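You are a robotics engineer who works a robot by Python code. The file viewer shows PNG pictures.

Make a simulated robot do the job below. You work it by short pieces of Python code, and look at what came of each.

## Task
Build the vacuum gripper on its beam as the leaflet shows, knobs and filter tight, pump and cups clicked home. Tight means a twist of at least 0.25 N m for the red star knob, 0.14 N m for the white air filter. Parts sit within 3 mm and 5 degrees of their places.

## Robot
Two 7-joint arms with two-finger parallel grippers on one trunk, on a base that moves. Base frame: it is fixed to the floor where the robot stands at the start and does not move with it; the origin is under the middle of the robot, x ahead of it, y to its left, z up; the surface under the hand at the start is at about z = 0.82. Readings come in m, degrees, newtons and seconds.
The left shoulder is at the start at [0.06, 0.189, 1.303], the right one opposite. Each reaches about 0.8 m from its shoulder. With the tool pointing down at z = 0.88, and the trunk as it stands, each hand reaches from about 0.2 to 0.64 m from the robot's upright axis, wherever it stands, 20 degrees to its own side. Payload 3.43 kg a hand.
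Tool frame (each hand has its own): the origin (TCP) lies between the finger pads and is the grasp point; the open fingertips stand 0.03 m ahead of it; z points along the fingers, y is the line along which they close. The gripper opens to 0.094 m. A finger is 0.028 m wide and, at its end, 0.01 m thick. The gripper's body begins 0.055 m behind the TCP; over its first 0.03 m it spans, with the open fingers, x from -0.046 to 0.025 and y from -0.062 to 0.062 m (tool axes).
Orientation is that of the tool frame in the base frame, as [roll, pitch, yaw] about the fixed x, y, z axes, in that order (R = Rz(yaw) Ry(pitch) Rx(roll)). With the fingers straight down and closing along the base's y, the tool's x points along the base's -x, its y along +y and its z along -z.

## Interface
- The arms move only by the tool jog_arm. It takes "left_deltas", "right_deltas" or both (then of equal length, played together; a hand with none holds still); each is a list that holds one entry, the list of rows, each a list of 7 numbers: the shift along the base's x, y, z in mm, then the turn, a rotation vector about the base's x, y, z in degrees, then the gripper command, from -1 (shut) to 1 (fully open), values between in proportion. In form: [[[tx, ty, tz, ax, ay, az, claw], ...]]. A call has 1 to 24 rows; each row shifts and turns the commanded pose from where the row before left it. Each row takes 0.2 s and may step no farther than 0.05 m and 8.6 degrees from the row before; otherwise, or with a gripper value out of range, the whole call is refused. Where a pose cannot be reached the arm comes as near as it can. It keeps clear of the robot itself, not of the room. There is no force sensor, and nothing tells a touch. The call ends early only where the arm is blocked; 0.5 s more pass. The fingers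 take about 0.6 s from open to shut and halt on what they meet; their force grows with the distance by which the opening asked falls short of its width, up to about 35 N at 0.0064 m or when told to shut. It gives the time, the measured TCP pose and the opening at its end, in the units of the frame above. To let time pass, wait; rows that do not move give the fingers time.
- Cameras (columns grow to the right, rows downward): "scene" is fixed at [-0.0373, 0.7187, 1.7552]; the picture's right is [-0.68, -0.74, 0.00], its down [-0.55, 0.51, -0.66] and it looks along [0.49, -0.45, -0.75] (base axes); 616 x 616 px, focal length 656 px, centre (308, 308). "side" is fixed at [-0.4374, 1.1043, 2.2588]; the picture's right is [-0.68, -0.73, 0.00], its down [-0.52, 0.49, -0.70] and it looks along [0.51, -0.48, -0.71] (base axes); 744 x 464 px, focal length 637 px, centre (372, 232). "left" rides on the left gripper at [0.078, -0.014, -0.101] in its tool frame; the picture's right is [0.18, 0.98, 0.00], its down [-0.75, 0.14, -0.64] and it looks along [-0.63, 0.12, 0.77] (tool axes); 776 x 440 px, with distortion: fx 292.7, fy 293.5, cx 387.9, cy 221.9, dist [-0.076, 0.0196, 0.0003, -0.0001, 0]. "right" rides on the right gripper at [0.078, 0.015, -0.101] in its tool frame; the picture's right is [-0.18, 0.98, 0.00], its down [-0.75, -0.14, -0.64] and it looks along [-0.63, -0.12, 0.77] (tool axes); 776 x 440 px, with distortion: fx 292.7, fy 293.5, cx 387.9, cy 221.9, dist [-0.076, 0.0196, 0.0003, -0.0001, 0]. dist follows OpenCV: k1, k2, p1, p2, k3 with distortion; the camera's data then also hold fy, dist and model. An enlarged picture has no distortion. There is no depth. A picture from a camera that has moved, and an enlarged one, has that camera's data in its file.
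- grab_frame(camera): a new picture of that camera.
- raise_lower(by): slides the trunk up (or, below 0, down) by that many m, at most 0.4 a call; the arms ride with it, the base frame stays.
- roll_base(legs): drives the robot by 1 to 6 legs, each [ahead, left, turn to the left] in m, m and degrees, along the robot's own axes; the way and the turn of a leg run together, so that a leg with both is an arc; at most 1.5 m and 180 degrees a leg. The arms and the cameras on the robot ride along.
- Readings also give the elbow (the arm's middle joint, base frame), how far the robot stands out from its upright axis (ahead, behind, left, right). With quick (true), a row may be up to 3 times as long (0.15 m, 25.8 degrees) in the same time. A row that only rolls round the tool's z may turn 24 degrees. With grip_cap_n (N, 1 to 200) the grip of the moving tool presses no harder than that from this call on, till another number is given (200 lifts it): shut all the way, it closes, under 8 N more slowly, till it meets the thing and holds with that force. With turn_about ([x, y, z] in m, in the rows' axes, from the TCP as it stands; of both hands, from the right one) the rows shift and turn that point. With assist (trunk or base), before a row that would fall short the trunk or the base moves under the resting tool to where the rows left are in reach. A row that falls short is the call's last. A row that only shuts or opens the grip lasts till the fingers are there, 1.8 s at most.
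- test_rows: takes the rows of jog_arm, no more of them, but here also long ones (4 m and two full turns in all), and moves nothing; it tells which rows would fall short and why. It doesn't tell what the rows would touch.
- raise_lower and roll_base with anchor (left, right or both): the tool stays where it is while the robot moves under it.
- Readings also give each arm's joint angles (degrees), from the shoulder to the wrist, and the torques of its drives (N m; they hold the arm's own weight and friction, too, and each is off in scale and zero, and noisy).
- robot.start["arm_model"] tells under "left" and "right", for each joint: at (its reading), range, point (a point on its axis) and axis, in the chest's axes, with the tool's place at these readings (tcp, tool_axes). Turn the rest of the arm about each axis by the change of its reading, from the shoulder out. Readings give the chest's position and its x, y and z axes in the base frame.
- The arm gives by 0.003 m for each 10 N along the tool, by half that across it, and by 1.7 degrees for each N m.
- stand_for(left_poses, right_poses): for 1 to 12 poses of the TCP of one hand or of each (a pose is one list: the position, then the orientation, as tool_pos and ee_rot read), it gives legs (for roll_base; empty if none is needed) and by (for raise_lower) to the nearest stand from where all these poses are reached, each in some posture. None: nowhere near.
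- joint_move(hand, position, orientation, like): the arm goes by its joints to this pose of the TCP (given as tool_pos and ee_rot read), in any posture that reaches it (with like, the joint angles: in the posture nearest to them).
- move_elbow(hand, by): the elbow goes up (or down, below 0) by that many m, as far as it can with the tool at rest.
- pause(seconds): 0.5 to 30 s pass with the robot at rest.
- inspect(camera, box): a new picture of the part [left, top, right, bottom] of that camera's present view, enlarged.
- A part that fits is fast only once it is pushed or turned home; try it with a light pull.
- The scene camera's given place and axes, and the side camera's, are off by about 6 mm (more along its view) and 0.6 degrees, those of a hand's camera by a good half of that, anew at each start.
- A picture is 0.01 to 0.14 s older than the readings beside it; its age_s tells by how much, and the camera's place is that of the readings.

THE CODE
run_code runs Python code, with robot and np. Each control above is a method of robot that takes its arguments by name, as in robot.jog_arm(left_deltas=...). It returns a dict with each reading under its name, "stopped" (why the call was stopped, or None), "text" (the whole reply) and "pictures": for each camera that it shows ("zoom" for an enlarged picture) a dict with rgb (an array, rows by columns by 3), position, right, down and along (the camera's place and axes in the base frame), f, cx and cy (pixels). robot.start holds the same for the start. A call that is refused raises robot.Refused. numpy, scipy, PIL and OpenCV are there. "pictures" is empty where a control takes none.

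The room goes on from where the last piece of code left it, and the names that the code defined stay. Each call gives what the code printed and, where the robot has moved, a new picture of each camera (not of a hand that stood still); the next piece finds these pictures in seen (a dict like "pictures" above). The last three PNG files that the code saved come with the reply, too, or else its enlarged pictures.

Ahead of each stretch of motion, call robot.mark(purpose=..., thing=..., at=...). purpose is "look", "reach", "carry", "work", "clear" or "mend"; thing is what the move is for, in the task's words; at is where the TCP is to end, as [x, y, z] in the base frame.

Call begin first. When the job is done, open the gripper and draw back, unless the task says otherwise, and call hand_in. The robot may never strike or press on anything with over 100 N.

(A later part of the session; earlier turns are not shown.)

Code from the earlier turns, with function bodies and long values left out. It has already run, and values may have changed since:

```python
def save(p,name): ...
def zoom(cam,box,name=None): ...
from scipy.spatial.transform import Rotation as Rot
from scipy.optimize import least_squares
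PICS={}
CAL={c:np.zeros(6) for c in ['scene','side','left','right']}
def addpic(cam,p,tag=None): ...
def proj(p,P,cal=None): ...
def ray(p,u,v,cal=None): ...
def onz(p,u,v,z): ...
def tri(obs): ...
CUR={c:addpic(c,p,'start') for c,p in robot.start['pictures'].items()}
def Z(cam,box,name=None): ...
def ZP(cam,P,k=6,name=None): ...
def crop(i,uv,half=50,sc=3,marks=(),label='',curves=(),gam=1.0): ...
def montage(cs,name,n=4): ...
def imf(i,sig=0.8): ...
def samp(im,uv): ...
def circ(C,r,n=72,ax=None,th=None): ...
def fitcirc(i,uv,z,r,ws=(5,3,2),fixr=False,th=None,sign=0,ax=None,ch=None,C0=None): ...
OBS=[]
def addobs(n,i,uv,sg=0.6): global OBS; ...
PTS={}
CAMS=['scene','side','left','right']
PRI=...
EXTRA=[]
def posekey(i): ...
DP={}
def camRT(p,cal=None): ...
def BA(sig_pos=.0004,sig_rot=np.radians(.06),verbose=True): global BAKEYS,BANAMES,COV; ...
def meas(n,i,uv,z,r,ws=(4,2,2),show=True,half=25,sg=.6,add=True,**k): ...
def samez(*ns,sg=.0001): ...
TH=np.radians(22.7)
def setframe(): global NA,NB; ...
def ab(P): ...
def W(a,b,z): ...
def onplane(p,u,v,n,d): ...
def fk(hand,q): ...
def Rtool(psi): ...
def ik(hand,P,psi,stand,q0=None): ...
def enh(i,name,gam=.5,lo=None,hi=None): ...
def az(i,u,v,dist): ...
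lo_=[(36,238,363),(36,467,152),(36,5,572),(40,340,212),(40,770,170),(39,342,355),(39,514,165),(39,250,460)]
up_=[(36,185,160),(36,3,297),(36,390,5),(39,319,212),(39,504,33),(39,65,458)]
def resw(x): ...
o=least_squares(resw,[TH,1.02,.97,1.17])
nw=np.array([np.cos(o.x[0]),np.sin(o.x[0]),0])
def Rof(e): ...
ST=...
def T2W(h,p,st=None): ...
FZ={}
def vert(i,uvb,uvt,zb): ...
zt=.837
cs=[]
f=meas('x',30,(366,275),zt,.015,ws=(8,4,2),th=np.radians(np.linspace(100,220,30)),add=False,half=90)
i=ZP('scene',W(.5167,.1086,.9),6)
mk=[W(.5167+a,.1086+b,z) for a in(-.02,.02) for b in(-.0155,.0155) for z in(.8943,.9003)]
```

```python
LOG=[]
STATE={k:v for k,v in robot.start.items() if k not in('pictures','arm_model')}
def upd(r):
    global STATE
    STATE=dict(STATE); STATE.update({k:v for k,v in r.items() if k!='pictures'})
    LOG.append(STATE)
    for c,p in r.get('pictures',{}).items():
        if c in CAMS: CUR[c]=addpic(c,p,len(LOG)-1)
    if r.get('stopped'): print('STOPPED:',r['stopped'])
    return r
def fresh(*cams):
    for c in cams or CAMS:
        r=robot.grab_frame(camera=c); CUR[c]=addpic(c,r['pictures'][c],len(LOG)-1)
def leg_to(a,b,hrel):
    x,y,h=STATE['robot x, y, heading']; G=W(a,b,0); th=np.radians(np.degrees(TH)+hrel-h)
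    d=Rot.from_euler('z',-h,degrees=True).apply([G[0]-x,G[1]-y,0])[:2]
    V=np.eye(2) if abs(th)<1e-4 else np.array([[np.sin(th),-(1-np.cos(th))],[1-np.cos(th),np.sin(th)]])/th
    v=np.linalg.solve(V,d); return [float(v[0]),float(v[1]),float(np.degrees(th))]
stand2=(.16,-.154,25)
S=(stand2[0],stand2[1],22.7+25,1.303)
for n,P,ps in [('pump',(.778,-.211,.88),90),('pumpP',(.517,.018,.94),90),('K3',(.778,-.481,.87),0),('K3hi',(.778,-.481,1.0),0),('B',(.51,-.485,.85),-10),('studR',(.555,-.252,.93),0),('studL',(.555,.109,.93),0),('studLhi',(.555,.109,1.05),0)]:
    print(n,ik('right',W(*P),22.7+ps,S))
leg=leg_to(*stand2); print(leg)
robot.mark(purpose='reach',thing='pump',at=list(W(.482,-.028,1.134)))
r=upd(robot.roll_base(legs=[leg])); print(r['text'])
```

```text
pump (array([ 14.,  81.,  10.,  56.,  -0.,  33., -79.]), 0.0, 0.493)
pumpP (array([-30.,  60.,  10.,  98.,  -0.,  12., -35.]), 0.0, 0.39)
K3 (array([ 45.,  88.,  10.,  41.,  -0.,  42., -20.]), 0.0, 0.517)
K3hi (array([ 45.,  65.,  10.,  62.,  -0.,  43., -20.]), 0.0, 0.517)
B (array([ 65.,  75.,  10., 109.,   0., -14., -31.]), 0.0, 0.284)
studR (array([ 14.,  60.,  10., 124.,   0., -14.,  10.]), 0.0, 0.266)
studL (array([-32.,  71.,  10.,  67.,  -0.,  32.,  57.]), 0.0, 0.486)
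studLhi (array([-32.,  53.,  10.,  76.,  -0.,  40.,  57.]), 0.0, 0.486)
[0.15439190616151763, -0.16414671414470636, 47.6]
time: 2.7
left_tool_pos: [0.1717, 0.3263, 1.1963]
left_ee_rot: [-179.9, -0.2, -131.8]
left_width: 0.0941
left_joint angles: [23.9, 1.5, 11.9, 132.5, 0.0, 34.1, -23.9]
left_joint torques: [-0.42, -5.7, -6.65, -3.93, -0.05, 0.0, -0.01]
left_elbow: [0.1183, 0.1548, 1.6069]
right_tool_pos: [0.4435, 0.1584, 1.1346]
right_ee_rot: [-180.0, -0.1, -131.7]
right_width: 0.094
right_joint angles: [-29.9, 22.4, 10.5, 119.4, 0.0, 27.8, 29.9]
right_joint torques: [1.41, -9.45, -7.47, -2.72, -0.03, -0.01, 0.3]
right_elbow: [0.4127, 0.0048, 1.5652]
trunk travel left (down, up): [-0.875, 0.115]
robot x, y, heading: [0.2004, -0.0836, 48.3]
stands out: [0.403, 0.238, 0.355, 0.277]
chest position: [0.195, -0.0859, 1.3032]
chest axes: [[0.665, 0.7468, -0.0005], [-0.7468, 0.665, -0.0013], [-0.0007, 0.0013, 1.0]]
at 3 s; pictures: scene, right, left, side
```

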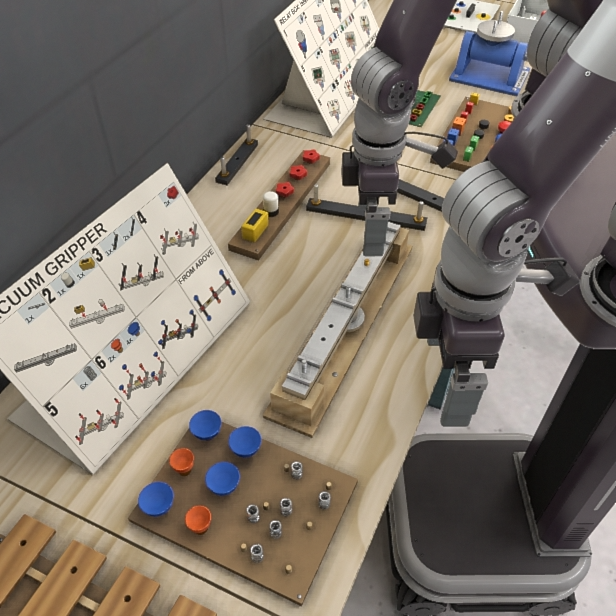

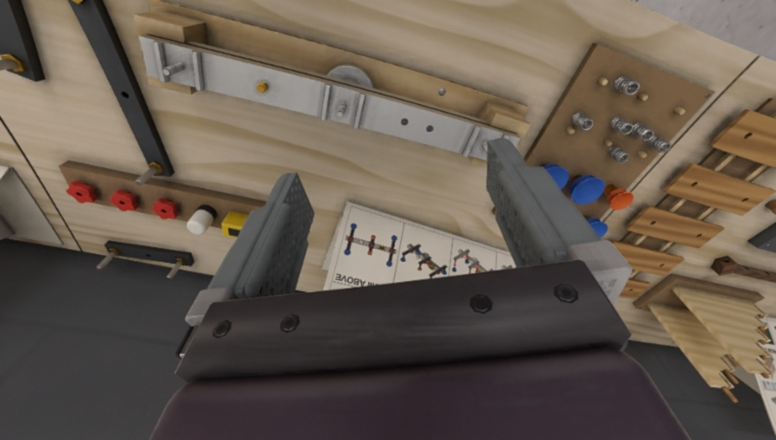

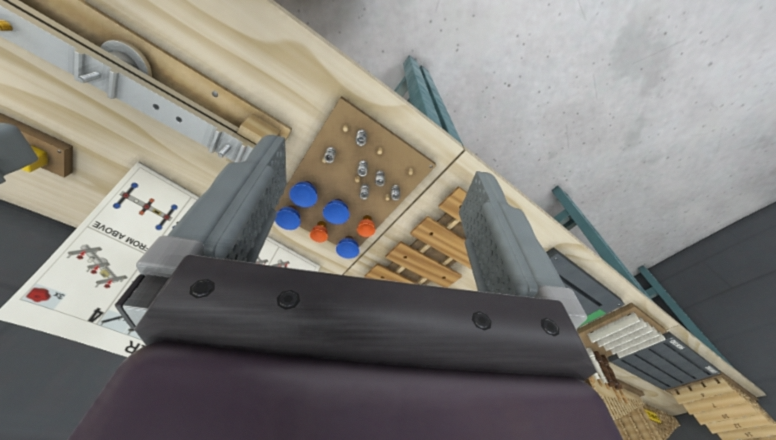

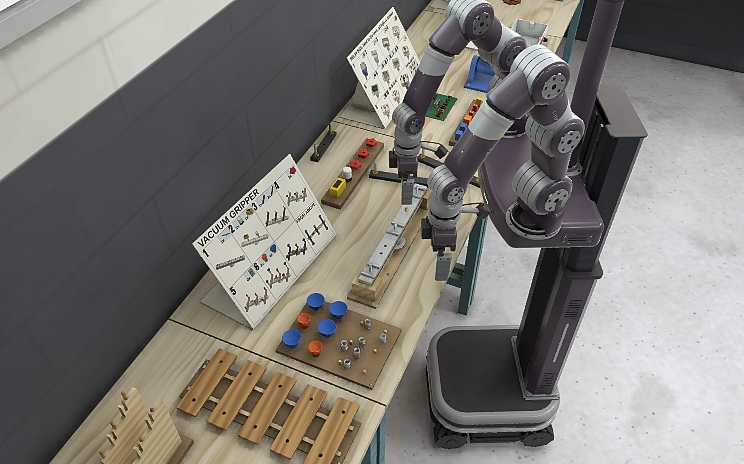

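```python
RAD={'hole1':.0044,'hole2':.0044,'studL':.003,'studR':.003,'studM':.003,'nip':.0044,'dome':.0048,'Ah':.0045,'Bh':.0045,'Sh':.0045,'K1':.0042,'K2':.0042,'K3':.0042,
 'b1':.025,'b2':.025,'b3':.025,'b4':.025,'o1':.018,'o2':.018,'tscr':.0025,'pscr':.0025,'A1':.003,'A2':.003,'B1':.003,'B2':.003,'S1':.003,'S2':.003}
PTS['studM']=(PTS['studL']+PTS['studR'])/2; PTS['nip']=W(.5167,-.162,.9055)
PTS['pscr']=onz(30,278,505,.8395)
def search(i,C,r,R=15,sign=0,ax=None,th=None):
    im=imf(i,1.0); 
    if th is None: th=np.arange(48)*2*np.pi/48
    q=proj(i,circ(C,r,th=th,ax=ax)); tq=proj(i,circ(C,r,th=th+1e-3,ax=ax))-q
    nn=np.stack([tq[:,1],-tq[:,0]],-1); nn/=np.linalg.norm(nn,axis=1)[:,None]; c=proj(i,C)
    nn*=np.sign(((q-c)*nn).sum(1))[:,None]
    g=np.arange(-R,R+1); D=np.stack(np.meshgrid(g,g),-1).reshape(-1,1,2)
    d=samp(im,q+D+nn)-samp(im,q+D-nn)
    sc=np.sqrt(np.linalg.norm(d,axis=2) if sign==0 else np.maximum(sign*d.mean(2),0)).mean(1)
    return c+D[sc.argmax(),0]
def auto(cam,names,R=12,k=6,add=True,sg=.6):
    out={}
    for n in names:
        C=PTS[n]; r=RAD[n]
        dist=np.linalg.norm(C-PICS[CUR[cam]]['position']); rp=r*PICS[CUR[cam]]['f']/dist
        kk=min(k,150/rp)
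        i=ZP(cam,C,kk); p0=proj(i,C)
        uv=search(i,C,r,R); f=fitcirc(i,uv,C[2],r,ws=(2.5,2),fixr=True)
        if add: addobs(n,i,f['uv'],sg)
        print(n,cam,i,'d px',(f['uv']-p0).round(1),'rms',round(f['rms'],2),'d mm',((ab(f['C'])-ab(C))*1e3).round(2)[:2])
        h=int(max(20,np.abs(f['curve']-f['uv']).max()*1.4))
        cs.append(crop(i,f['uv'],half=h,sc=70/h,label=n+' '+cam[:2],curves=[f['curve']])); out[n]=f
    return out
def drop(n,i):
    global OBS
    OBS=[o for o in OBS if not (o[0]==i and o[1]==n)]
cs=[]
auto('right',['hole1','hole2','dome','studM','studR','nip','Ah','K1','K2','K3','Sh','b3'])
auto('left',['hole1','hole2','dome','studL','studM','b1','b2','b3','b4','o1','o2','tscr','pscr'])
auto('scene',['studM','nip','pscr'])
montage(cs,'a.png',7)
def mountchk(h):
    p=PICS[CUR[h]]; R=Rof(STATE[h+'_ee_rot']); return (R.T@(p['position']-np.array(STATE[h+'_tool_pos']))*1e3).round(2), (R.T@np.array([p['right'],p['down'],p['along']]).T).T.round(4)
print(mountchk('left'),mountchk('right'))
```

```text
numpy/_core/fromnumeric.py:3860: RuntimeWarning: Mean of empty slice.
  return _methods._mean(a, axis=axis, dtype=dtype,
numpy/_core/_methods.py:144: RuntimeWarning: invalid value encountered in scalar divide
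  ret = ret.dtype.type(ret / rcount)
hole1 right 51 d px [-12.   1.] rms nan d mm [ 0.92 -2.54]
hole2 right 52 d px [-12.  -2.] rms nan d mm [ 0.26 -2.64]
dome right 53 d px [-12.   3.] rms nan d mm [ 1.41 -2.57]
code10:28: RuntimeWarning: invalid value encountered in divide
  wt=np.sqrt(np.minimum(gm/np.percentile(gm,70),1))*ok
Traceback (most recent call last):
  File "code25", line 33, in <module>
    auto('right',['hole1','hole2','dome','studM','studR','nip','Ah','K1','K2','K3','Sh','b3'])
    ~~~~^^^^^^^^^^^^^^^^^^^^^^^^^^^^^^^^^^^^^^^^^^^^^^^^^^^^^^^^^^^^^^^^^^^^^^^^^^^^^^^^^^^^^^
  File "code25", line 23, in auto
    uv=search(i,C,r,R); f=fitcirc(i,uv,C[2],r,ws=(2.5,2),fixr=True)
                          ~~~~~~~^^^^^^^^^^^^^^^^^^^^^^^^^^^^^^^^^^
  File "code10", line 32, in fitcirc
    o=least_squares(res,[C[0]*1e3,C[1]*1e3,r*1e3],loss='cauchy',f_scale=.6)
ValueError: Residuals are not finite in the initial point.
at 3 s; pictures: 069_zoom.png, 070_zoom.png, 071_zoom.png
```

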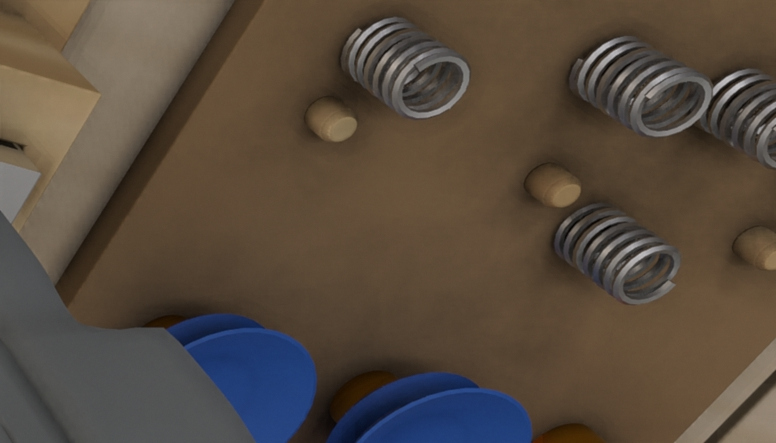

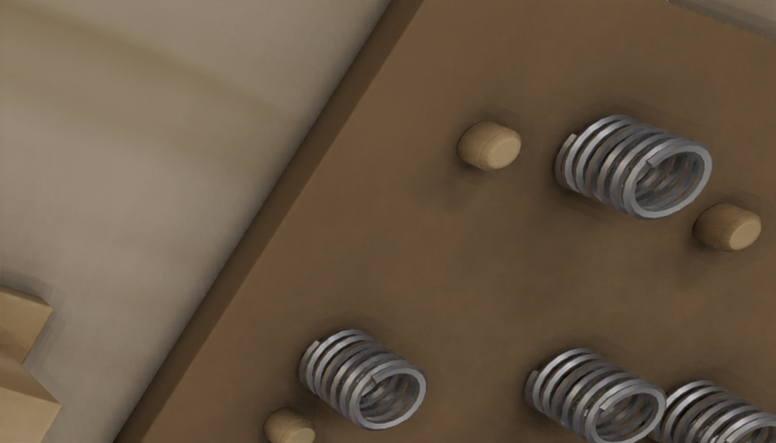

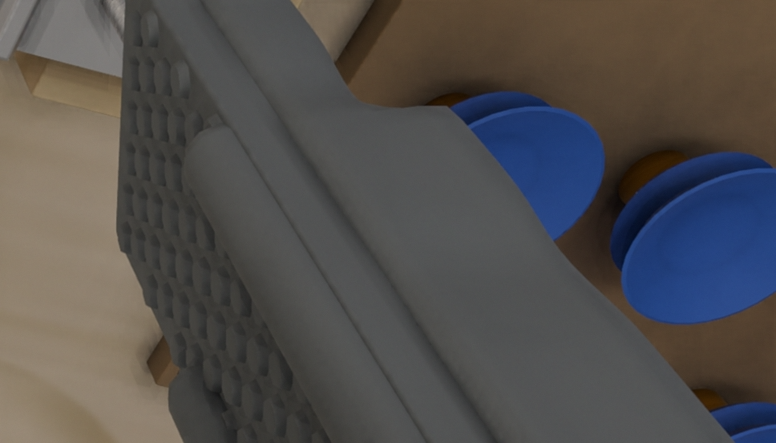

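```python
OBS=[o for o in OBS if o[0]<51]
fresh()
cs=[]
auto('right',['hole1','hole2','dome','studM','studR','nip','Ah','K1','K2','K3','Sh','b3'],R=20)
auto('left',['hole1','hole2','dome','studL','studM','b1','b2','b3','b4','o1','o2','tscr','pscr'],R=20)
auto('scene',['studM','nip','pscr'],R=6)
montage(cs,'a.png',7)
def mountchk(h):
    p=PICS[CUR[h]]; R=Rof(STATE[h+'_ee_rot']); return (R.T@(p['position']-np.array(STATE[h+'_tool_pos']))*1e3).round(2), (R.T@np.array([p['right'],p['down'],p['along']]).T).T.round(4)
print(mountchk('left'),mountchk('right'))
```

```text
hole1 right 59 d px [3.8 4.6] rms 0.25 d mm [0.72 1.09]
hole2 right 60 d px [4.1 4.1] rms 0.24 d mm [0.59 1.05]
dome right 61 d px [3.2 3.7] rms 0.31 d mm [0.56 1.01]
studM right 62 d px [5.5 2.5] rms 0.18 d mm [0.19 1.08]
studR right 63 d px [-0.7 -1.7] rms 0.04 d mm [-0.28 -0.06]
nip right 64 d px [-0.1  0.9] rms 0.29 d mm [ 0.18 -0.03]
Ah right 65 d px [-1.4 -0.1] rms 0.22 d mm [ 0.08 -0.34]
K1 right 66 d px [0.5 3.9] rms 0.26 d mm [ 1.62 -0.21]
K2 right 67 d px [-1.3  3.7] rms 0.25 d mm [ 1.68 -0.87]
K3 right 68 d px [-3.2  3.6] rms 0.25 d mm [ 1.73 -1.5 ]
Sh right 69 d px [-2.4  3.1] rms 0.24 d mm [ 2.15 -1.35]
b3 right 70 d px [-0.8  3.2] rms 0.18 d mm [0.95 0.51]
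hole1 left 71 d px [-8.8 -0.4] rms 0.2 d mm [ 1.21 -1.85]
hole2 left 72 d px [-9.2 -0.9] rms 0.21 d mm [ 1.12 -1.91]
dome left 73 d px [-7.7 -0.8] rms 0.25 d mm [ 1.05 -1.81]
studL left 74 d px [  4.8 -19.3] rms 0.72 d mm [-6.18 -0.56]
studM left 75 d px [ 14. -16.] rms 0.52 d mm [-5.72  2.43]
b1 left 76 d px [-6.2  1.5] rms 0.21 d mm [ 1.82 -1.39]
b2 left 77 d px [-6.8  1.3] rms 0.26 d mm [ 1.66 -1.46]
b3 left 78 d px [-6.2  1.8] rms 0.25 d mm [ 1.79 -1.22]
b4 left 79 d px [-5.7  2.2] rms 0.26 d mm [ 2.15 -1.04]
o1 left 80 d px [-5.8  1.6] rms 0.19 d mm [ 1.81 -1.25]
o2 left 81 d px [-6.1  2.1] rms 0.22 d mm [ 1.95 -1.12]
tscr left 82 d px [-5.1  2.4] rms 0.24 d mm [ 1.54 -0.7 ]
pscr left 83 d px [-6.4 -2.9] rms 0.2 d mm [-0.03 -1.6 ]
studM scene 84 d px [ 1.4 -0.5] rms 0.07 d mm [-0.29 -0.38]
nip scene 85 d px [ 1.9 -0.4] rms 0.5 d mm [-0.46 -0.42]
pscr scene 86 d px [1.9 0.4] rms 0.22 d mm [-0.68 -0.11]
(array([  76.53,  -16.1 , -102.71]), array([[ 0.1851,  0.9827,  0.0009],
       [-0.7521,  0.1423, -0.6436],
       [-0.6326,  0.1185,  0.7654]])) (array([  76.94,   15.05, -101.77]), array([[-0.1856,  0.9826,  0.0025],
       [-0.7536, -0.1407, -0.6421],
       [-0.6306, -0.1211,  0.7666]]))
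at 3 s; pictures: a.png
```

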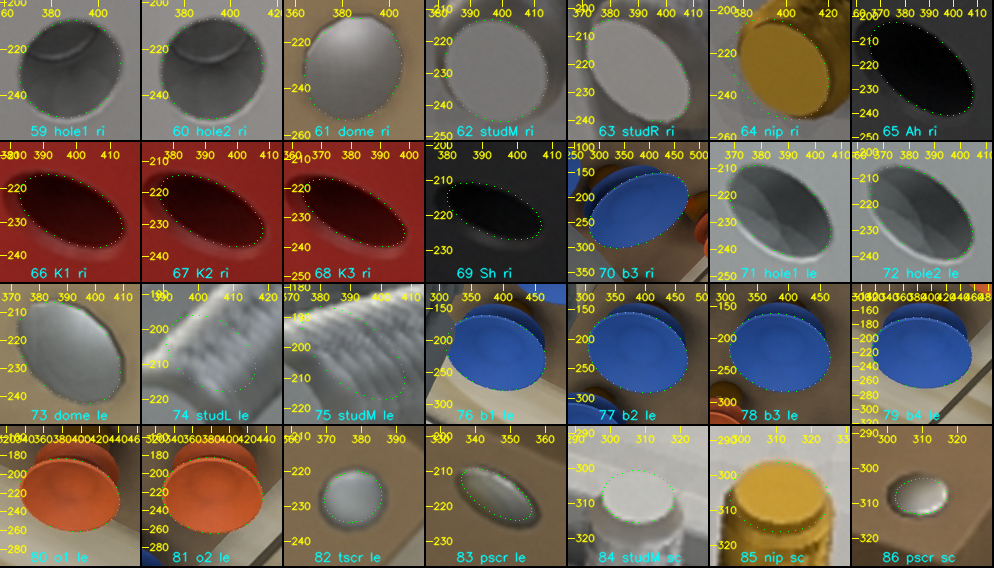

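```python
drop('studL',74);drop('studM',75);drop('nip',85)
cs=[]
meas('nip',85,(310,305.5),.9055,.0044,ws=(1.5,1.5),sign=-1,fixr=True)
LOG0={k:v for k,v in robot.start.items() if k not in('pictures','arm_model')}
KEYSTATE={posekey(2):LOG0,posekey(1):LOG0,posekey(CUR['left']):STATE,posekey(CUR['right']):STATE}
def fresh(*cams):
    for c in cams or CAMS:
        r=robot.grab_frame(camera=c); CUR[c]=addpic(c,r['pictures'][c],len(LOG)-1); KEYSTATE[posekey(CUR[c])]=STATE
def orth(R):
    U,_,Vt=np.linalg.svd(R); return U@Vt
_al=np.array([-.6312,.1185,.7665]); _ri=np.array([.1845,.9828,0]); _RL=orth(np.array([_ri,np.cross(_al,_ri),_al]).T)
_al=np.array([-.6312,-.1185,.7665]); _ri=np.array([-.1845,.9828,0]); _RR=orth(np.array([_ri,np.cross(_al,_ri),_al]).T)
MNT={'left':(_RL,np.array([.0777,-.0145,-.1013])),'right':(_RR,np.array([.0777,.0146,-.1013]))}
KEYPIC={}
def toolpose(i):
    p=PICS[i]; camRT(p); R=p['_R']; t=np.array(p['position'],float); d=DP.get(p['_k'])
    if d is not None: R=Rot.from_rotvec(d[:3]).as_matrix()@R; t=t+d[3:]
    Rm,pm=MNT[p['cam']]; Rt=R@Rm.T; return t-Rt@pm,Rt
FOBS=[(41,2,1,-1,414.1,74.9),(41,2,-1,-1,422.8,284.5),(42,2,1,1,402.8,82.7),(42,2,-1,1,319.3,264.5),(43,1,1,-1,368.9,81.9),(43,1,-1,-1,447.1,263.6),(44,1,1,1,363.7,74),(44,1,-1,1,355,283.6),
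 (45,2,-1,-1,406.8,219.8),(45,2,1,-1,509.2,289.2),(46,1,-1,-1,364.5,258.6),(46,1,1,-1,450.4,309.2)]
FG=np.array([.0135,.0475,.029])
def BA(sig_pos=.0008,sig_rot=np.radians(.1),verbose=True,nfev=15):
    global COV,FG
    names=sorted({o[1] for o in OBS if len({posekey(q[0]) for q in OBS if q[1]==o[1]})>1})
    obs=[o for o in OBS if o[1] in names]
    for o in obs:
        if PICS[o[0]]['cam'] in('left','right'): KEYPIC.setdefault(posekey(o[0]),o[0])
    keys=sorted({posekey(o[0]) for o in obs if PICS[o[0]]['cam'] in('left','right')})
    for n in names:
        if n not in PTS: PTS[n]=tri([(o[0],o[2],o[3]) for o in obs if o[1]==n])[0]
    x0=np.concatenate([CAL[c] for c in CAMS]+[FG]+[DP.get(k,np.zeros(6)) for k in keys]+[PTS[n] for n in names])*1e3
    def unpack(x):
        global FG
        x=x/1e3
        for k,c in enumerate(CAMS): CAL[c]=x[6*k:6*k+6]
        FG=x[24:27]; o=27
        for k in keys: DP[k]=x[o:o+6]; o+=6
        for n in names: PTS[n]=x[o:o+3]; o+=3
    bykey={}
    for o in obs: bykey.setdefault(posekey(o[0]),[]).append(o)
    pre=[]
    for k,os_ in bykey.items():
        xy=[];w=[]
        for o in os_:
            p=PICS[o[0]]; R,t=camRT(p); d=R.T@ray(p,o[2],o[3])[1]; xy.append(d[:2]/d[2]); w.append(p['f']/o[4])
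        pre.append((PICS[os_[0][0]],[o[1] for o in os_],np.array(xy),np.array(w)[:,None]))
    rd={k:(np.array(KEYSTATE[k][k[0]+'_tool_pos']),Rof(KEYSTATE[k][k[0]+'_ee_rot'])) for k in keys}
    def res(x):
        unpack(x); r=[]
        for p,ns,xy,w in pre:
            R,t=camRT(p); X=(np.array([PTS[n] for n in ns])-t)@R
            r.append(((X[:,:2]/X[:,2:]-xy)*w).ravel())
        for c in CAMS: r.append(CAL[c][:3]/PRI[c][0]); r.append(CAL[c][3:]/PRI[c][1])
        for k in keys:
            r.append(DP[k][:3]/sig_rot); r.append(DP[k][3:]/sig_pos)
            P,R=toolpose(KEYPIC[k]); r.append((P-rd[k][0])/sig_pos); E=R@rd[k][1].T; r.append(np.array([E[2,1],E[0,2],E[1,0]])/sig_rot)
        tp={j:toolpose(j) for j in(1,2)}
        for i,j,sx,sy,u,v in FOBS:
            P,R=tp[j]; r.append((proj(i,P+R@(FG*[sx,sy,1]))-[u,v])/2.)
        r.append((FG-[.014,.047,.03])/[.001,.001,.0015])
        for f in EXTRA: r.append(np.atleast_1d(f(PTS)))
        return np.concatenate(r)
    o=least_squares(res,x0,loss='soft_l1',f_scale=2.,x_scale='jac',max_nfev=nfev); unpack(o.x)
    COV=np.linalg.pinv(o.jac.T@o.jac); sd_=np.sqrt(np.diag(COV))
    if verbose:
        print('cost',round(2*o.cost,1),'dof',len(o.fun)-len(o.x),'FG',(FG*1e3).round(2),sd_[24:27].round(2))
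        for k,c in enumerate(CAMS): print(c,'rot',np.degrees(CAL[c][:3]).round(2),'mm',(CAL[c][3:]*1e3).round(2),'sd',np.degrees(sd_[6*k:6*k+3]/1e3).round(2),sd_[6*k+3:6*k+6].round(2))
        off=27+6*len(keys)
        for k,n in enumerate(names):
            rs=[(q[0],round(float(np.linalg.norm(proj(q[0],PTS[n])-q[2:4])),1)) for q in obs if q[1]==n]
            if verbose is True or n in verbose: print(n,(ab(PTS[n])*1e3).round(1),sd_[off+3*k:off+3*k+3].round(1),len(rs),' '.join(f'{a}:{b}' for a,b in rs if b>1.))
def dist(a,b,d,sg=.0001): return lambda P:(np.linalg.norm(P[a]-P[b])-d)/sg
EXTRA[:]=[samez('b1','b2','b3','b4'),samez('o1','o2'),samez('K1','K2','K3'),samez('Ah','Bh','Sh'),samez('hole1','hole2'),samez('studL','studR','studM'),samez('s1','s2','s3','s4','s5','s6',sg=.0004)]
BA()
```

```text
nip scene [310.4 303.8] r 4.4 rms 0.2 [539.8  48.7 905.5]
cost 48.3 dof 179 FG [13.51 47.38 28.48] [0.11 0.26 1.26]
scene rot [ 0.17 -0.17 -0.48] mm [-2.47  1.   11.1 ] sd [0.06 0.08 0.08] [1.36 1.25 1.88]
side rot [-0.31 -0.13  0.14] mm [-0.21 -2.42  4.93] sd [0.07 0.08 0.09] [2.58 2.22 3.52]
left rot [ 0.04  0.17 -0.24] mm [ 3.81 -0.27  1.03] sd [0.09 0.08 0.07] [0.26 0.83 1.09]
right rot [ 0.    0.19 -0.22] mm [-3.29 -1.11  0.25] sd [0.09 0.08 0.07] [0.26 0.82 1.1 ]
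A1 [ 484.9 -391.2  880.4] [1.6 1.5 2.2] 3 
Ah [ 595.  -370.3  833. ] [1.2 1.  1.9] 3 
Bh [ 476.3 -474.9  833. ] [1.3 1.4 1.9] 2 
K1 [ 775.4 -339.5  859. ] [1.6 1.  1.8] 3 
K2 [ 775.5 -407.4  859. ] [1.7 1.1 1.8] 3 
K3 [ 775.6 -475.4  859. ] [1.8 1.2 1.8] 3 
Sh [ 939.4 -419.6  833. ] [2.1 1.2 1.9] 3 
b1 [620.1 247.  867.5] [0.9 0.8 1.6] 3 
b2 [550.1 246.8 867.5] [0.8 0.7 1.6] 4 
b3 [550.  314.8 867.5] [0.8 0.8 1.6] 5 
b4 [619.9 382.8 867.5] [1.  1.  1.6] 4 
dome [485.4  49.9 830.3] [0.7 0.5 1.6] 6 
hole1 [515.3  35.9 894.3] [0.7 0.5 1.5] 6 
hole2 [515.3   3.9 894.3] [0.7 0.5 1.5] 6 
nip [ 515.8 -160.6  906.1] [0.8 0.6 1.6] 2 
o1 [620.  314.8 867.5] [1.  0.9 1.6] 3 
o2 [550.  382.7 867.5] [0.9 0.9 1.6] 4 
pscr [ 746.9 -156.7  839.8] [1.4 0.8 1.8] 2 
s1 [462.6 247.9 857.6] [1.  1.  1.8] 3 26:1.1
s2 [404.9 274.1 857.6] [0.9 1.  1.8] 3 25:1.2 26:1.6
s3 [451.  306.6 857.5] [1.  1.  1.8] 3 26:1.3
s4 [489.3 336.5 857.6] [1.  1.1 1.8] 3 26:1.1
s5 [449.5 342.9 857.5] [1.  1.  1.8] 3 25:1.1 26:1.4
s6 [457.  384.3 857.5] [1.  1.1 1.8] 3 25:1.6 26:2.4
studL [515.3 109.7 922.3] [0.7 0.5 1.5] 4 
studM [515.5 -70.1 922.3] [0.7 0.5 1.5] 2 
studR [ 515.8 -250.1  922.3] [0.9 0.7 1.5] 3 21:1.7
tscr [381.8 407.4 831.8] [0.8 0.9 1.7] 4
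at 3 s; pictures: none, as the robot has not moved
```

```python
TH=np.radians(22.78); setframe()
def RT(psi): return Rtool(np.degrees(TH)+psi)
def psi_of(R):
    d=-R[:,0]; return (np.degrees(np.arctan2(d[1],d[0])-TH)+180)%360-180
def tilt_of(R): return np.degrees([R[:,2]@NA,R[:,2]@NB]).round(2)
CMD={}
for h in('left','right'):
    P,R=toolpose(CUR[h]); CMD[h]=dict(P=P,R=R,w=.094); print(h,ab(P),psi_of(R),tilt_of(R))
def claw(w): return float(np.clip(2*w/.094-1,-1,1))
def plan(h,wps,step=.04,astep=7.5,blend=.03,ease=True,nmin=1):
    """wps: list of (P, psi or R or None, width or None). Returns poses along a rounded path."""
    c=CMD[h]; Ps=[c['P']];Rs=[c['R']];ws=[c['w']];dr=[]
    for P,ps,w in wps:
        Ps.append(Ps[-1] if P is None else np.asarray(P,float))
        if ps is None: R=Rs[-1]
        elif np.isscalar(ps): R=RT(ps)
        else: R=ps
        Rs.append(R); ws.append(ws[-1] if w is None else w); dr.append(Rot.from_matrix(Rs[-1]@Rs[-2].T).as_rotvec())
    L=np.array([max(np.linalg.norm(Ps[k+1]-Ps[k])/step,np.degrees(np.linalg.norm(dr[k]))/astep,1e-3) for k in range(len(dr))]); S=np.r_[0,np.cumsum(L)]
    def pos(s): return np.array([np.interp(s,S,np.array(Ps)[:,j]) for j in range(3)])
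    tot=S[-1]; n=max(int(np.ceil(tot+(1.5 if ease and tot>1.5 else 0))),nmin)
    v=np.ones(n)
    if ease and n>=4: v[0]=.55; v[-1]=.35; v[-2]=.75
    ss=np.cumsum(v)/v.sum()*tot; out=[]
    for s_ in ss:
        k=min(np.searchsorted(S,s_-1e-9)-1,len(dr)-1); k=max(k,0); f=(s_-S[k])/L[k]
        hw=min(blend/step,s_,tot-s_)
        P=np.mean([pos(s_+x) for x in np.linspace(-hw,hw,9)],0)
        out.append((P,Rot.from_rotvec(dr[k]*f).as_matrix()@Rs[k],ws[k]+f*(ws[k+1]-ws[k])))
    return out
def rows_of(h,poses):
    P0,R0=CMD[h]['P'],CMD[h]['R']; rows=[]
    for P,R,w in poses:
        rows.append([float(x) for x in np.r_[(P-P0)*1e3,np.degrees(Rot.from_matrix(R@R0.T).as_rotvec()),claw(w)]]); P0,R0=P,R
    return rows
def play(h,poses,quiet=False,**kw):
    r=None
    for k in range(0,len(poses),24):
        ps=poses[k:k+24]; r=robot.jog_arm(**{h+'_deltas':[rows_of(h,ps)]},**kw); upd(r)
        CMD[h]=dict(P=ps[-1][0],R=ps[-1][1],w=ps[-1][2])
        if r.get('stopped'): print(r['text']); raise RuntimeError('stopped')
    if not quiet: rep(h)
    return r
def rep(h):
    P=np.array(STATE[h+'_tool_pos']);R=Rof(STATE[h+'_ee_rot']); c=CMD[h]
    print(f"t={STATE['time']} {h} cmd",(ab(c['P'])*1e3).round(1),round(psi_of(c['R']),1),'read-cmd',((ab(P)-ab(c['P']))*1e3).round(1),round((psi_of(R)-psi_of(c['R'])+180)%360-180,1),tilt_of(R),'w',STATE[h+'_width'],'q',STATE[h+'_joint angles'],'tau',STATE[h+'_joint torques'])
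def test(h,poses):
    r=robot.test_rows(**{h+'_deltas':[rows_of(h,poses[:24])]}); print(len(poses),'rows:',r['text'][:300])
def mark(p,t,P): robot.mark(purpose=p,thing=t,at=[round(float(x),4) for x in P])
tgt=W(.7752,-.2066,.935)
ps=plan('right',[(W(.74,-.2,1.0),80,.065),(tgt,90,.06)]); test('right',ps)
mark('reach','pump',tgt)
r=play('right',ps); print(r.keys()); fresh()
```

```text
left [0.2854 0.2346 1.1972] 25.488048115594466 [-0.07 -0.13]
right [ 0.4708 -0.0258  1.1348] 25.48545889114419 [-0.09 -0.16]
13 rows: every row is in reach
t=6.7 right cmd [ 775.2 -206.6  935. ] 90.0 read-cmd [ 1.  -1.6  3.9] 0.1 [-0.   0.3] w 0.0597 q [15.1, 73.4, 5.5, 65.7, 0.3, 35.3, -80.0] tau [1.19, -16.06, -9.33, -3.18, -0.05, -0.03, 0.34]
dict_keys(['stopped', 'text', 'time', 'left_tool_pos', 'left_ee_rot', 'left_width', 'left_joint angles', 'left_joint torques', 'left_elbow', 'right_tool_pos', 'right_ee_rot', 'right_width', 'right_joint angles', 'right_joint torques', 'right_elbow', "right joints allow a turn about the tool's z of", 'trunk travel left (down, up)', 'robot x, y, heading', 'stands out', 'chest position', 'chest axes', 'pictures'])
at 7 s; pictures: scene, right, side
```

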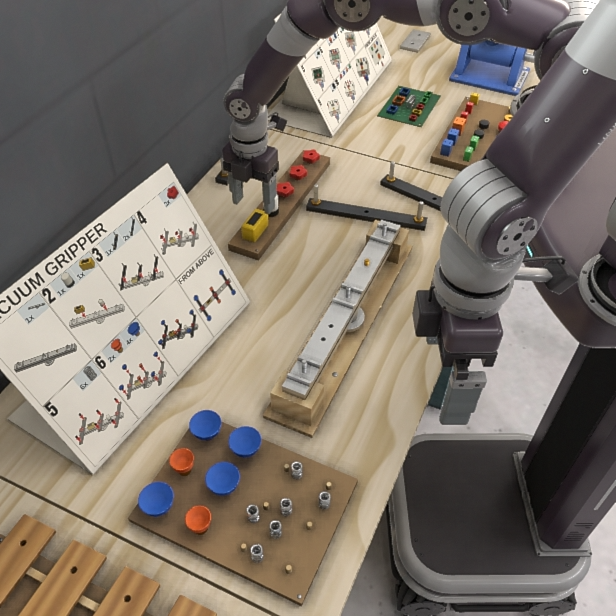

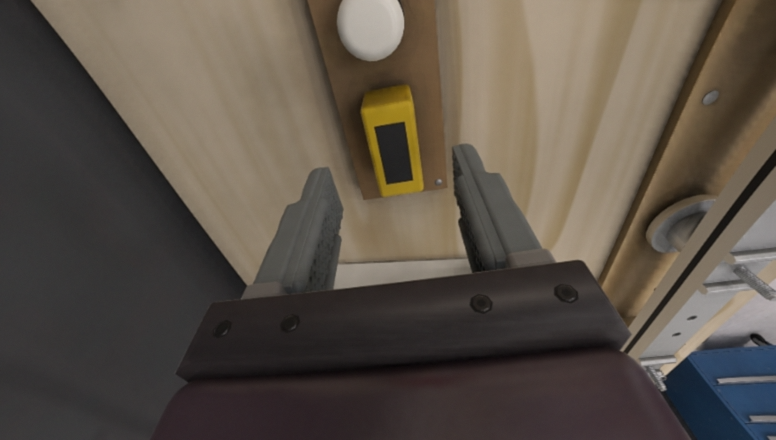

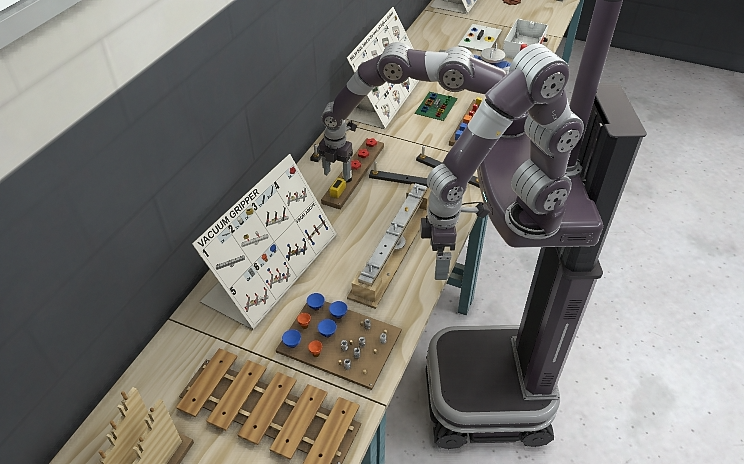

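```python
print(r['text'])
def edgefit(i,model,x0,ws=(8,3,2),sign=0,ch=None,fs=.6,prior=None,sig=.8):
    """model(x)-> (N,3) points, (N,3) outward dirs. x in mm / deg."""
    im=imf(i,sig)
    if ch is not None: im=(im@np.asarray(ch,np.float32))[...,None]
    x=np.array(x0,float); H,Wd=im.shape[:2]
    for w in ws:
        P,T=model(x); q=proj(i,P); tq=proj(i,P+1e-4*T)-q
        nn=np.stack([tq[:,1],-tq[:,0]],-1); nn/=np.linalg.norm(nn,axis=1)[:,None]
        t=np.arange(-w,w+.01,.25)
        pr=samp(im,q[:,None]+nn[:,None]*t[None,:,None]); g=np.gradient(pr,axis=1)
        G=np.linalg.norm(g,axis=2) if np.isscalar(sign) and sign==0 else np.maximum(np.reshape(sign,(-1,1))*g.mean(2),0)
        k=G.argmax(1); ok=(k>0)&(k<len(t)-1)&(q[:,0]>2)&(q[:,0]<Wd-2)&(q[:,1]>2)&(q[:,1]<H-2); gm=G.max(1)
        wt=np.sqrt(np.minimum(gm/(1e-6+np.percentile(gm,60)),1))*ok; e=q+nn*t[k][:,None]
        def res(x):
            r=wt*((proj(i,model(x)[0])-e)*nn).sum(1)
            return r if prior is None else np.r_[r,prior(x)]
        o=least_squares(res,x,loss='cauchy',f_scale=fs); x=o.x
    return x,float(np.median(np.abs(res(x))[:len(ok)][ok])),proj(i,model(x)[0])
def rectc(a,b,z,ang,ha,hb):
    c,s_=np.cos(np.radians(ang)),np.sin(np.radians(ang)); ea=c*NA+s_*NB; eb=-s_*NA+c*NB
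    return np.array([W(a,b,z)+sa*ha*ea+sb*hb*eb for sa,sb in((1,1),(-1,1),(-1,-1),(1,-1))])
def polypts(C,n=15,m=.12):
    f=np.linspace(m,1-m,n)[:,None]; P=[];T=[]
    for k in range(len(C)):
        A,B=C[k],C[(k+1)%len(C)]; P.append(A+f*(B-A)); T.append(np.repeat([(B-A)/np.linalg.norm(B-A)],n,0))
    return np.vstack(P),np.vstack(T)
cs=[]
zt=.8735
ih=ZP('right',W(.7752,-.2066,zt),3.2); isc=ZP('scene',W(.7752,-.2066,zt),6)
for i in(ih,isc,30):
    m=lambda x:polypts(rectc(x[0]/1e3,x[1]/1e3,zt,x[2],x[3]/1e3,x[4]/1e3))
    x,rms,q=edgefit(i,m,[775.2,-206.6,0,9,20],ws=(14 if i==ih else 8,4,2),ch=[1,1,0],sign=1); print(i,x,rms)
    C=rectc(x[0]/1e3,x[1]/1e3,zt,x[2],x[3]/1e3,x[4]/1e3)
    if i!=30:
        for k in range(4): addobs('pw%d'%k,i,proj(i,C[k]),.7)
    cs.append(crop(i,proj(i,C.mean(0)),half=200 if i==ih else 100,sc=1 if i==ih else 2,curves=[q]))
montage(cs,'b.png',3); cs=[]
auto('right',['pscr','hole1','hole2'],R=20)
auto('scene',['studR','Ah','Bh','A1','A2','B2'],R=6)
montage(cs,'a.png',9)
```

```text
time: 6.7
left_tool_pos: [0.1735, 0.3268, 1.1981]
left_ee_rot: [-180.0, -0.2, -131.8]
left_width: 0.0941
left_joint angles: [23.9, 1.3, 11.9, 132.7, 0.0, 34.1, -24.0]
left_joint torques: [-0.07, -6.2, -6.49, -3.56, -0.02, -0.07, -0.03]
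left_elbow: [0.1156, 0.1537, 1.6071]
right_tool_pos: [0.7963, 0.1086, 0.9389]
right_ee_rot: [-180.0, 0.3, -67.1]
right_width: 0.0597
right_joint angles: [15.1, 73.4, 5.5, 65.7, 0.3, 35.3, -80.0]
right_joint torques: [1.19, -16.06, -9.33, -3.18, -0.05, -0.03, 0.34]
right_elbow: [0.6378, 0.0053, 1.3455]
right joints allow a turn about the tool's z of: [250.0, -90.0]
trunk travel left (down, up): [-0.875, 0.115]
robot x, y, heading: [0.2004, -0.0836, 48.3]
stands out: [0.599, 0.238, 0.354, 0.409]
chest position: [0.1974, -0.0846, 1.3021]
chest axes: [[0.6652, 0.7466, -0.0017], [-0.7466, 0.6652, 0.0002], [0.0012, 0.0011, 1.0]]
91 [ 777.2286 -207.1925   -2.1306   10.3938   20.0085] 0.516731111605312
92 [3098.4709 -186.267    -5.5735 2345.3279    0.9281] 0.09424441996128508
30 [ 776.3841 -207.9593    0.0209   10.1952   21.4774] 0.09823143791643199
pscr right 93 d px [5.5 5.3] rms 0.29 d mm [-0.68  0.97]
hole1 right 94 d px [11.5  1.5] rms 0.37 d mm [-2.38  0.97]
hole2 right 95 d px [11.2  1.7] rms 0.37 d mm [-2.21  0.94]
studR scene 96 d px [0.2 0. ] rms 0.12 d mm [-0.05 -0.  ]
Ah scene 97 d px [0.2 0.4] rms 0.15 d mm [-0.16  0.17]
Bh scene 98 d px [-0.1  0.1] rms 0.26 d mm [0.04 0.06]
A1 scene 99 d px [ 2.1 -1.8] rms 0.3 d mm [-0.34 -1.24]
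Traceback (most recent call last):
  File "code29", line 41, in <module>
    auto('scene',['studR','Ah','Bh','A1','A2','B2'],R=6)
    ~~~~^^^^^^^^^^^^^^^^^^^^^^^^^^^^^^^^^^^^^^^^^^^^^^^^
  File "code25", line 19, in auto
    C=PTS[n]; r=RAD[n]
      ~~~^^^
KeyError: 'A2'
at 7 s; pictures: b.png
```

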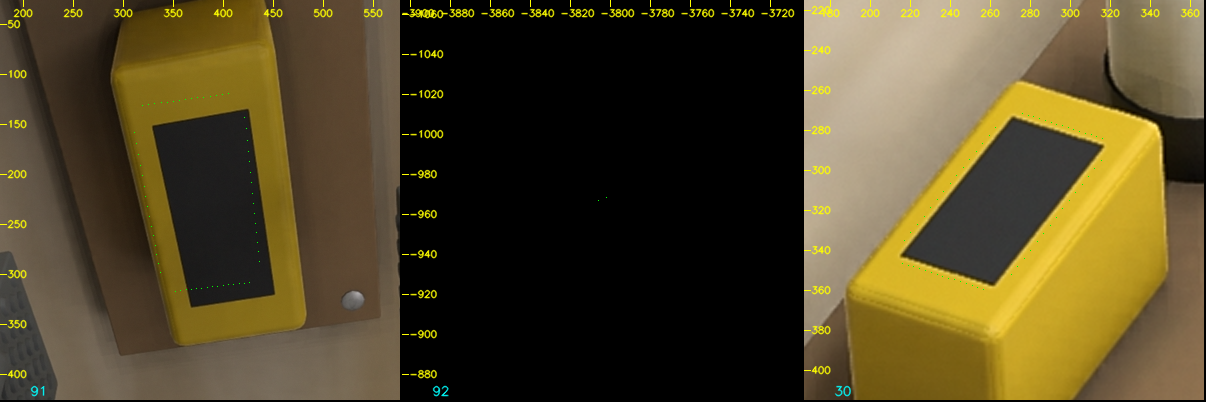

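```python
csa=cs; cs=[]
for i in(ih,isc,30):
    m=lambda x:polypts(rectc(x[0]/1e3,x[1]/1e3,zt,x[2],x[3]/1e3,x[4]/1e3))
    x,rms,q=edgefit(i,m,[775.2,-206.6,0,9,20],ws=(22 if i==ih else 8,4,2),ch=[1,1,0],sign=-1); print(i,x,rms)
    C=rectc(x[0]/1e3,x[1]/1e3,zt,x[2],x[3]/1e3,x[4]/1e3)
    if i!=30:
        for k in range(4): addobs('pw%d'%k,i,proj(i,C[k]),.7)
    cs.append(crop(i,proj(i,C.mean(0)),half=150 if i==ih else 75,sc=1 if i==ih else 2,curves=[q]))
montage(cs,'b.png',3); montage(csa,'a.png',9)
drop('A1',99)
EXTRA.append(samez('pw0','pw1','pw2','pw3'))
BA(verbose=['pw0','pw1','pw2','pw3','pscr','hole1','hole2','studL','studR','K1'])
P,R=toolpose(CUR['right']); print('tool',ab(P)*1e3,psi_of(R),tilt_of(R))
print('pump',np.mean([ab(PTS['pw%d'%k]) for k in range(4)],0)*1e3)
```

```text
91 [ 774.3778 -203.216     0.186     9.0638   20.2959] 0.08467554119830048
92 [ 776.4235 -207.8991   -0.0692    8.9635   20.0243] 0.014340745283073839
30 [ 776.3881 -207.8941    0.0157    8.9557   20.0316] 0.04582453409006709
cost 58.6 dof 205 FG [13.51 47.41 28.49] [0.1  0.24 1.26]
scene rot [ 0.17 -0.2  -0.5 ] mm [-1.86  0.92 11.54] sd [0.06 0.06 0.07] [1.13 1.22 1.5 ]
side rot [-0.32 -0.16  0.12] mm [ 0.83 -2.64  6.03] sd [0.07 0.07 0.08] [2.33 2.17 2.67]
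left rot [ 0.04  0.2  -0.27] mm [ 3.74 -0.28  0.94] sd [0.08 0.08 0.07] [0.25 0.82 1.06]
right rot [ 0.03  0.19 -0.24] mm [-3.28 -1.05  0.19] sd [0.08 0.07 0.06] [0.24 0.81 1.06]
K1 [ 774.9 -339.9  859.5] [0.9 0.8 1.6] 3 
hole1 [515.1  35.4 894.9] [0.4 0.4 1.4] 7 
hole2 [515.2   3.4 894.9] [0.4 0.4 1.4] 7 
pscr [ 746.7 -157.3  840.3] [0.5 0.5 1.4] 3 
pw0 [ 783.7 -185.   876.4] [0.5 0.6 1.4] 2 
pw1 [ 765.9 -185.   876.4] [0.5 0.6 1.4] 2 
pw2 [ 765.9 -224.9  876.4] [0.6 0.5 1.4] 2 
pw3 [ 783.7 -224.9  876.4] [0.6 0.6 1.4] 2 
studL [515.3 109.2 922.8] [0.5 0.4 1.4] 4 
studR [ 515.4 -250.3  922.8] [0.5 0.6 1.4] 4 21:1.7
tool [ 775.5906 -208.5011  937.921 ] 90.23518773298946 [0.02 0.21]
pump [ 774.776  -204.9255  876.3709]
at 7 s; pictures: b.png, a.png
```

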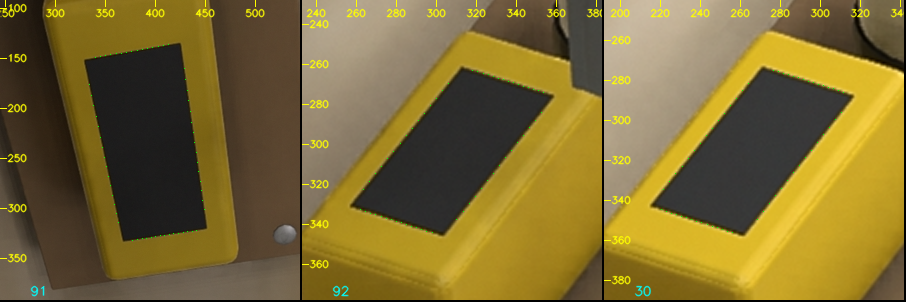

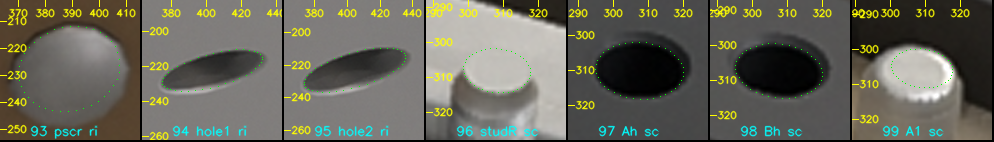

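```python
cs=[]
i=Z('scene',[45,240,148,343]); 
cs.append(crop(i,(250,140),half=60,sc=4))
cs.append(crop(i,(205,415),half=45,sc=480/90))
i=ZP('left',tri([(CUR['scene'],209,304),(CUR['left'],133,200)])[0],6)
cs.append(crop(i,(388,221),half=80,sc=3))
montage(cs,'a.png',3); cs=[]
for i in(ih,30):
    cu=[proj(i,polypts(rectc(.7748,-.2039,z,0,.015,.03),n=25,m=.05)[0]) for z in(.876,.8403)]
    cs.append(crop(i,proj(i,W(.7748,-.2039,.862)),half=200 if i==ih else 125,sc=1.5 if i==ih else 2.4,curves=cu))
montage(cs,'b.png',3)
```

```text
at 7 s; pictures: a.png, b.png
```

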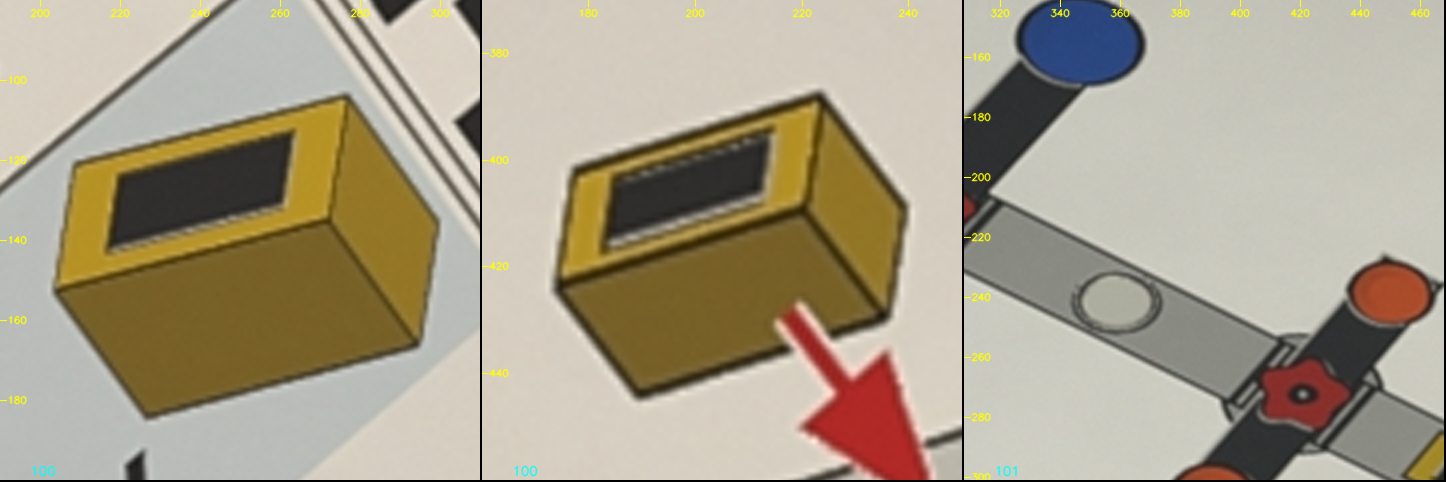

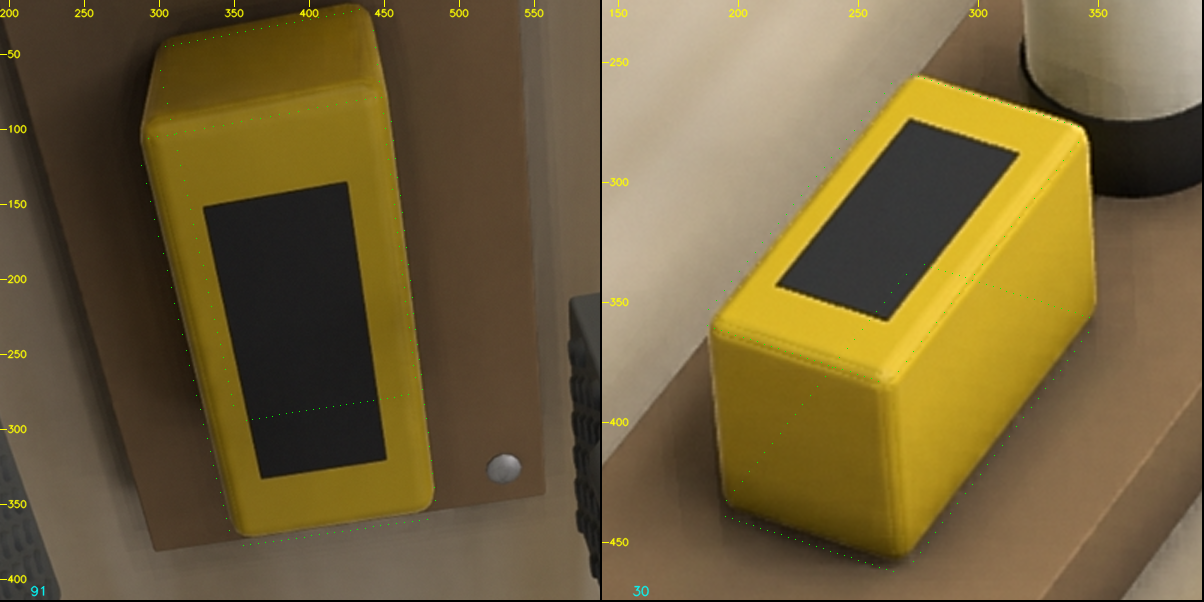

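```python
def sync(h,P=None,R=None):
    if P is None: P,R=toolpose(CUR[h])
    print('sync',h,'actual-cmd',((ab(P)-ab(CMD[h]['P']))*1e3).round(2),np.degrees(Rot.from_matrix(R@CMD[h]['R'].T).as_rotvec()).round(2))
    CMD[h]['P']=P.copy(); CMD[h]['R']=R.copy()
def grip(h,w): c=CMD[h]; return [(c['P'],c['R'],w)]
def chain(h,*segs):
    """segs: functions giving poses from CMD; returns the joined list, CMD unchanged"""
    keep=dict(CMD[h]); out=[]
    for f in segs:
        ps=f(); out+=ps; CMD[h]=dict(P=ps[-1][0],R=ps[-1][1],w=ps[-1][2])
    CMD[h]=keep; return out
h='right'; sync(h)
g=W(.7748,-.2049,.879)
mark('reach','pump',g)
play(h,chain(h,lambda:plan(h,[(g,90,.046)],step=.025),lambda:grip(h,0)))
fresh('right','scene')
```

```text
sync right actual-cmd [ 0.39 -1.9   2.92] [0.2  0.06 0.24]
t=8.6 right cmd [ 774.8 -204.9  879. ] 90.0 read-cmd [ 0.  -0.2 -1.2] -0.1 [ 0.1 -0.2] w 0.0337 q [14.5, 84.4, 4.7, 56.2, -0.3, 34.6, -78.6] tau [1.34, -15.34, -9.29, -3.14, -0.12, 0.07, 0.44]
at 9 s; pictures: scene, right, side
```

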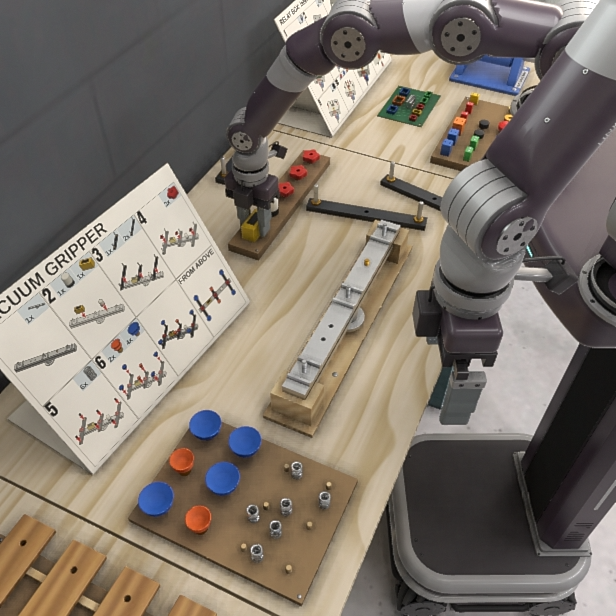

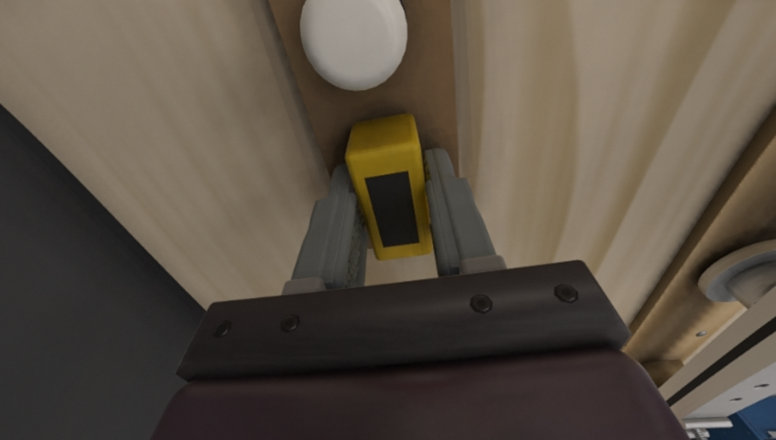

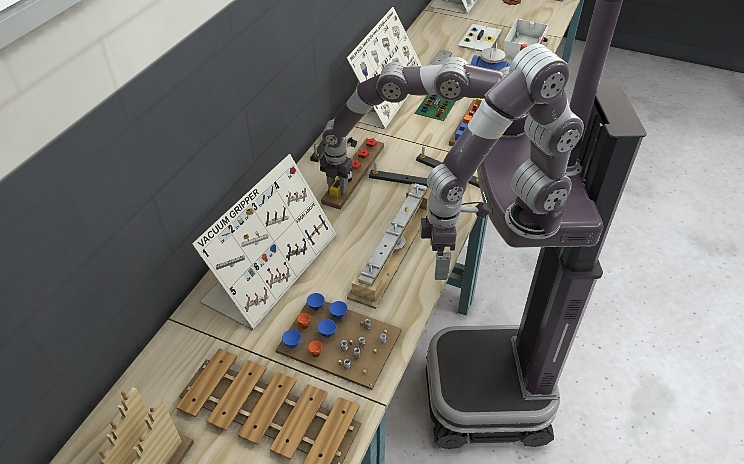

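```python
i1=Z('right',[300,100,480,290],'a.png'); enh(i1,'a.png',gam=.6)
i2=ZP('scene',W(.7748,-.2049,.87),6,'b.png')
cs=[]
for i in(i1,i2):
    m=lambda x:polypts(rectc(x[0]/1e3,x[1]/1e3,.8764,x[2],x[3]/1e3,x[4]/1e3))
    x,rms,q=edgefit(i,m,[774.8,-204.9,0,9,20],ws=(8,4,2),ch=[1,1,0],sign=-1); print(i,x,rms)
```

```text
a.png = pic 104
b.png = pic 105
104 [ 774.6913 -204.2679    0.0668    8.8969   19.9424] 0.1997774424969622
105 [ 774.9451 -205.2131    0.0151    8.9831   19.9757] 0.07048136355186789
at 9 s; pictures: a.png, b.png
```

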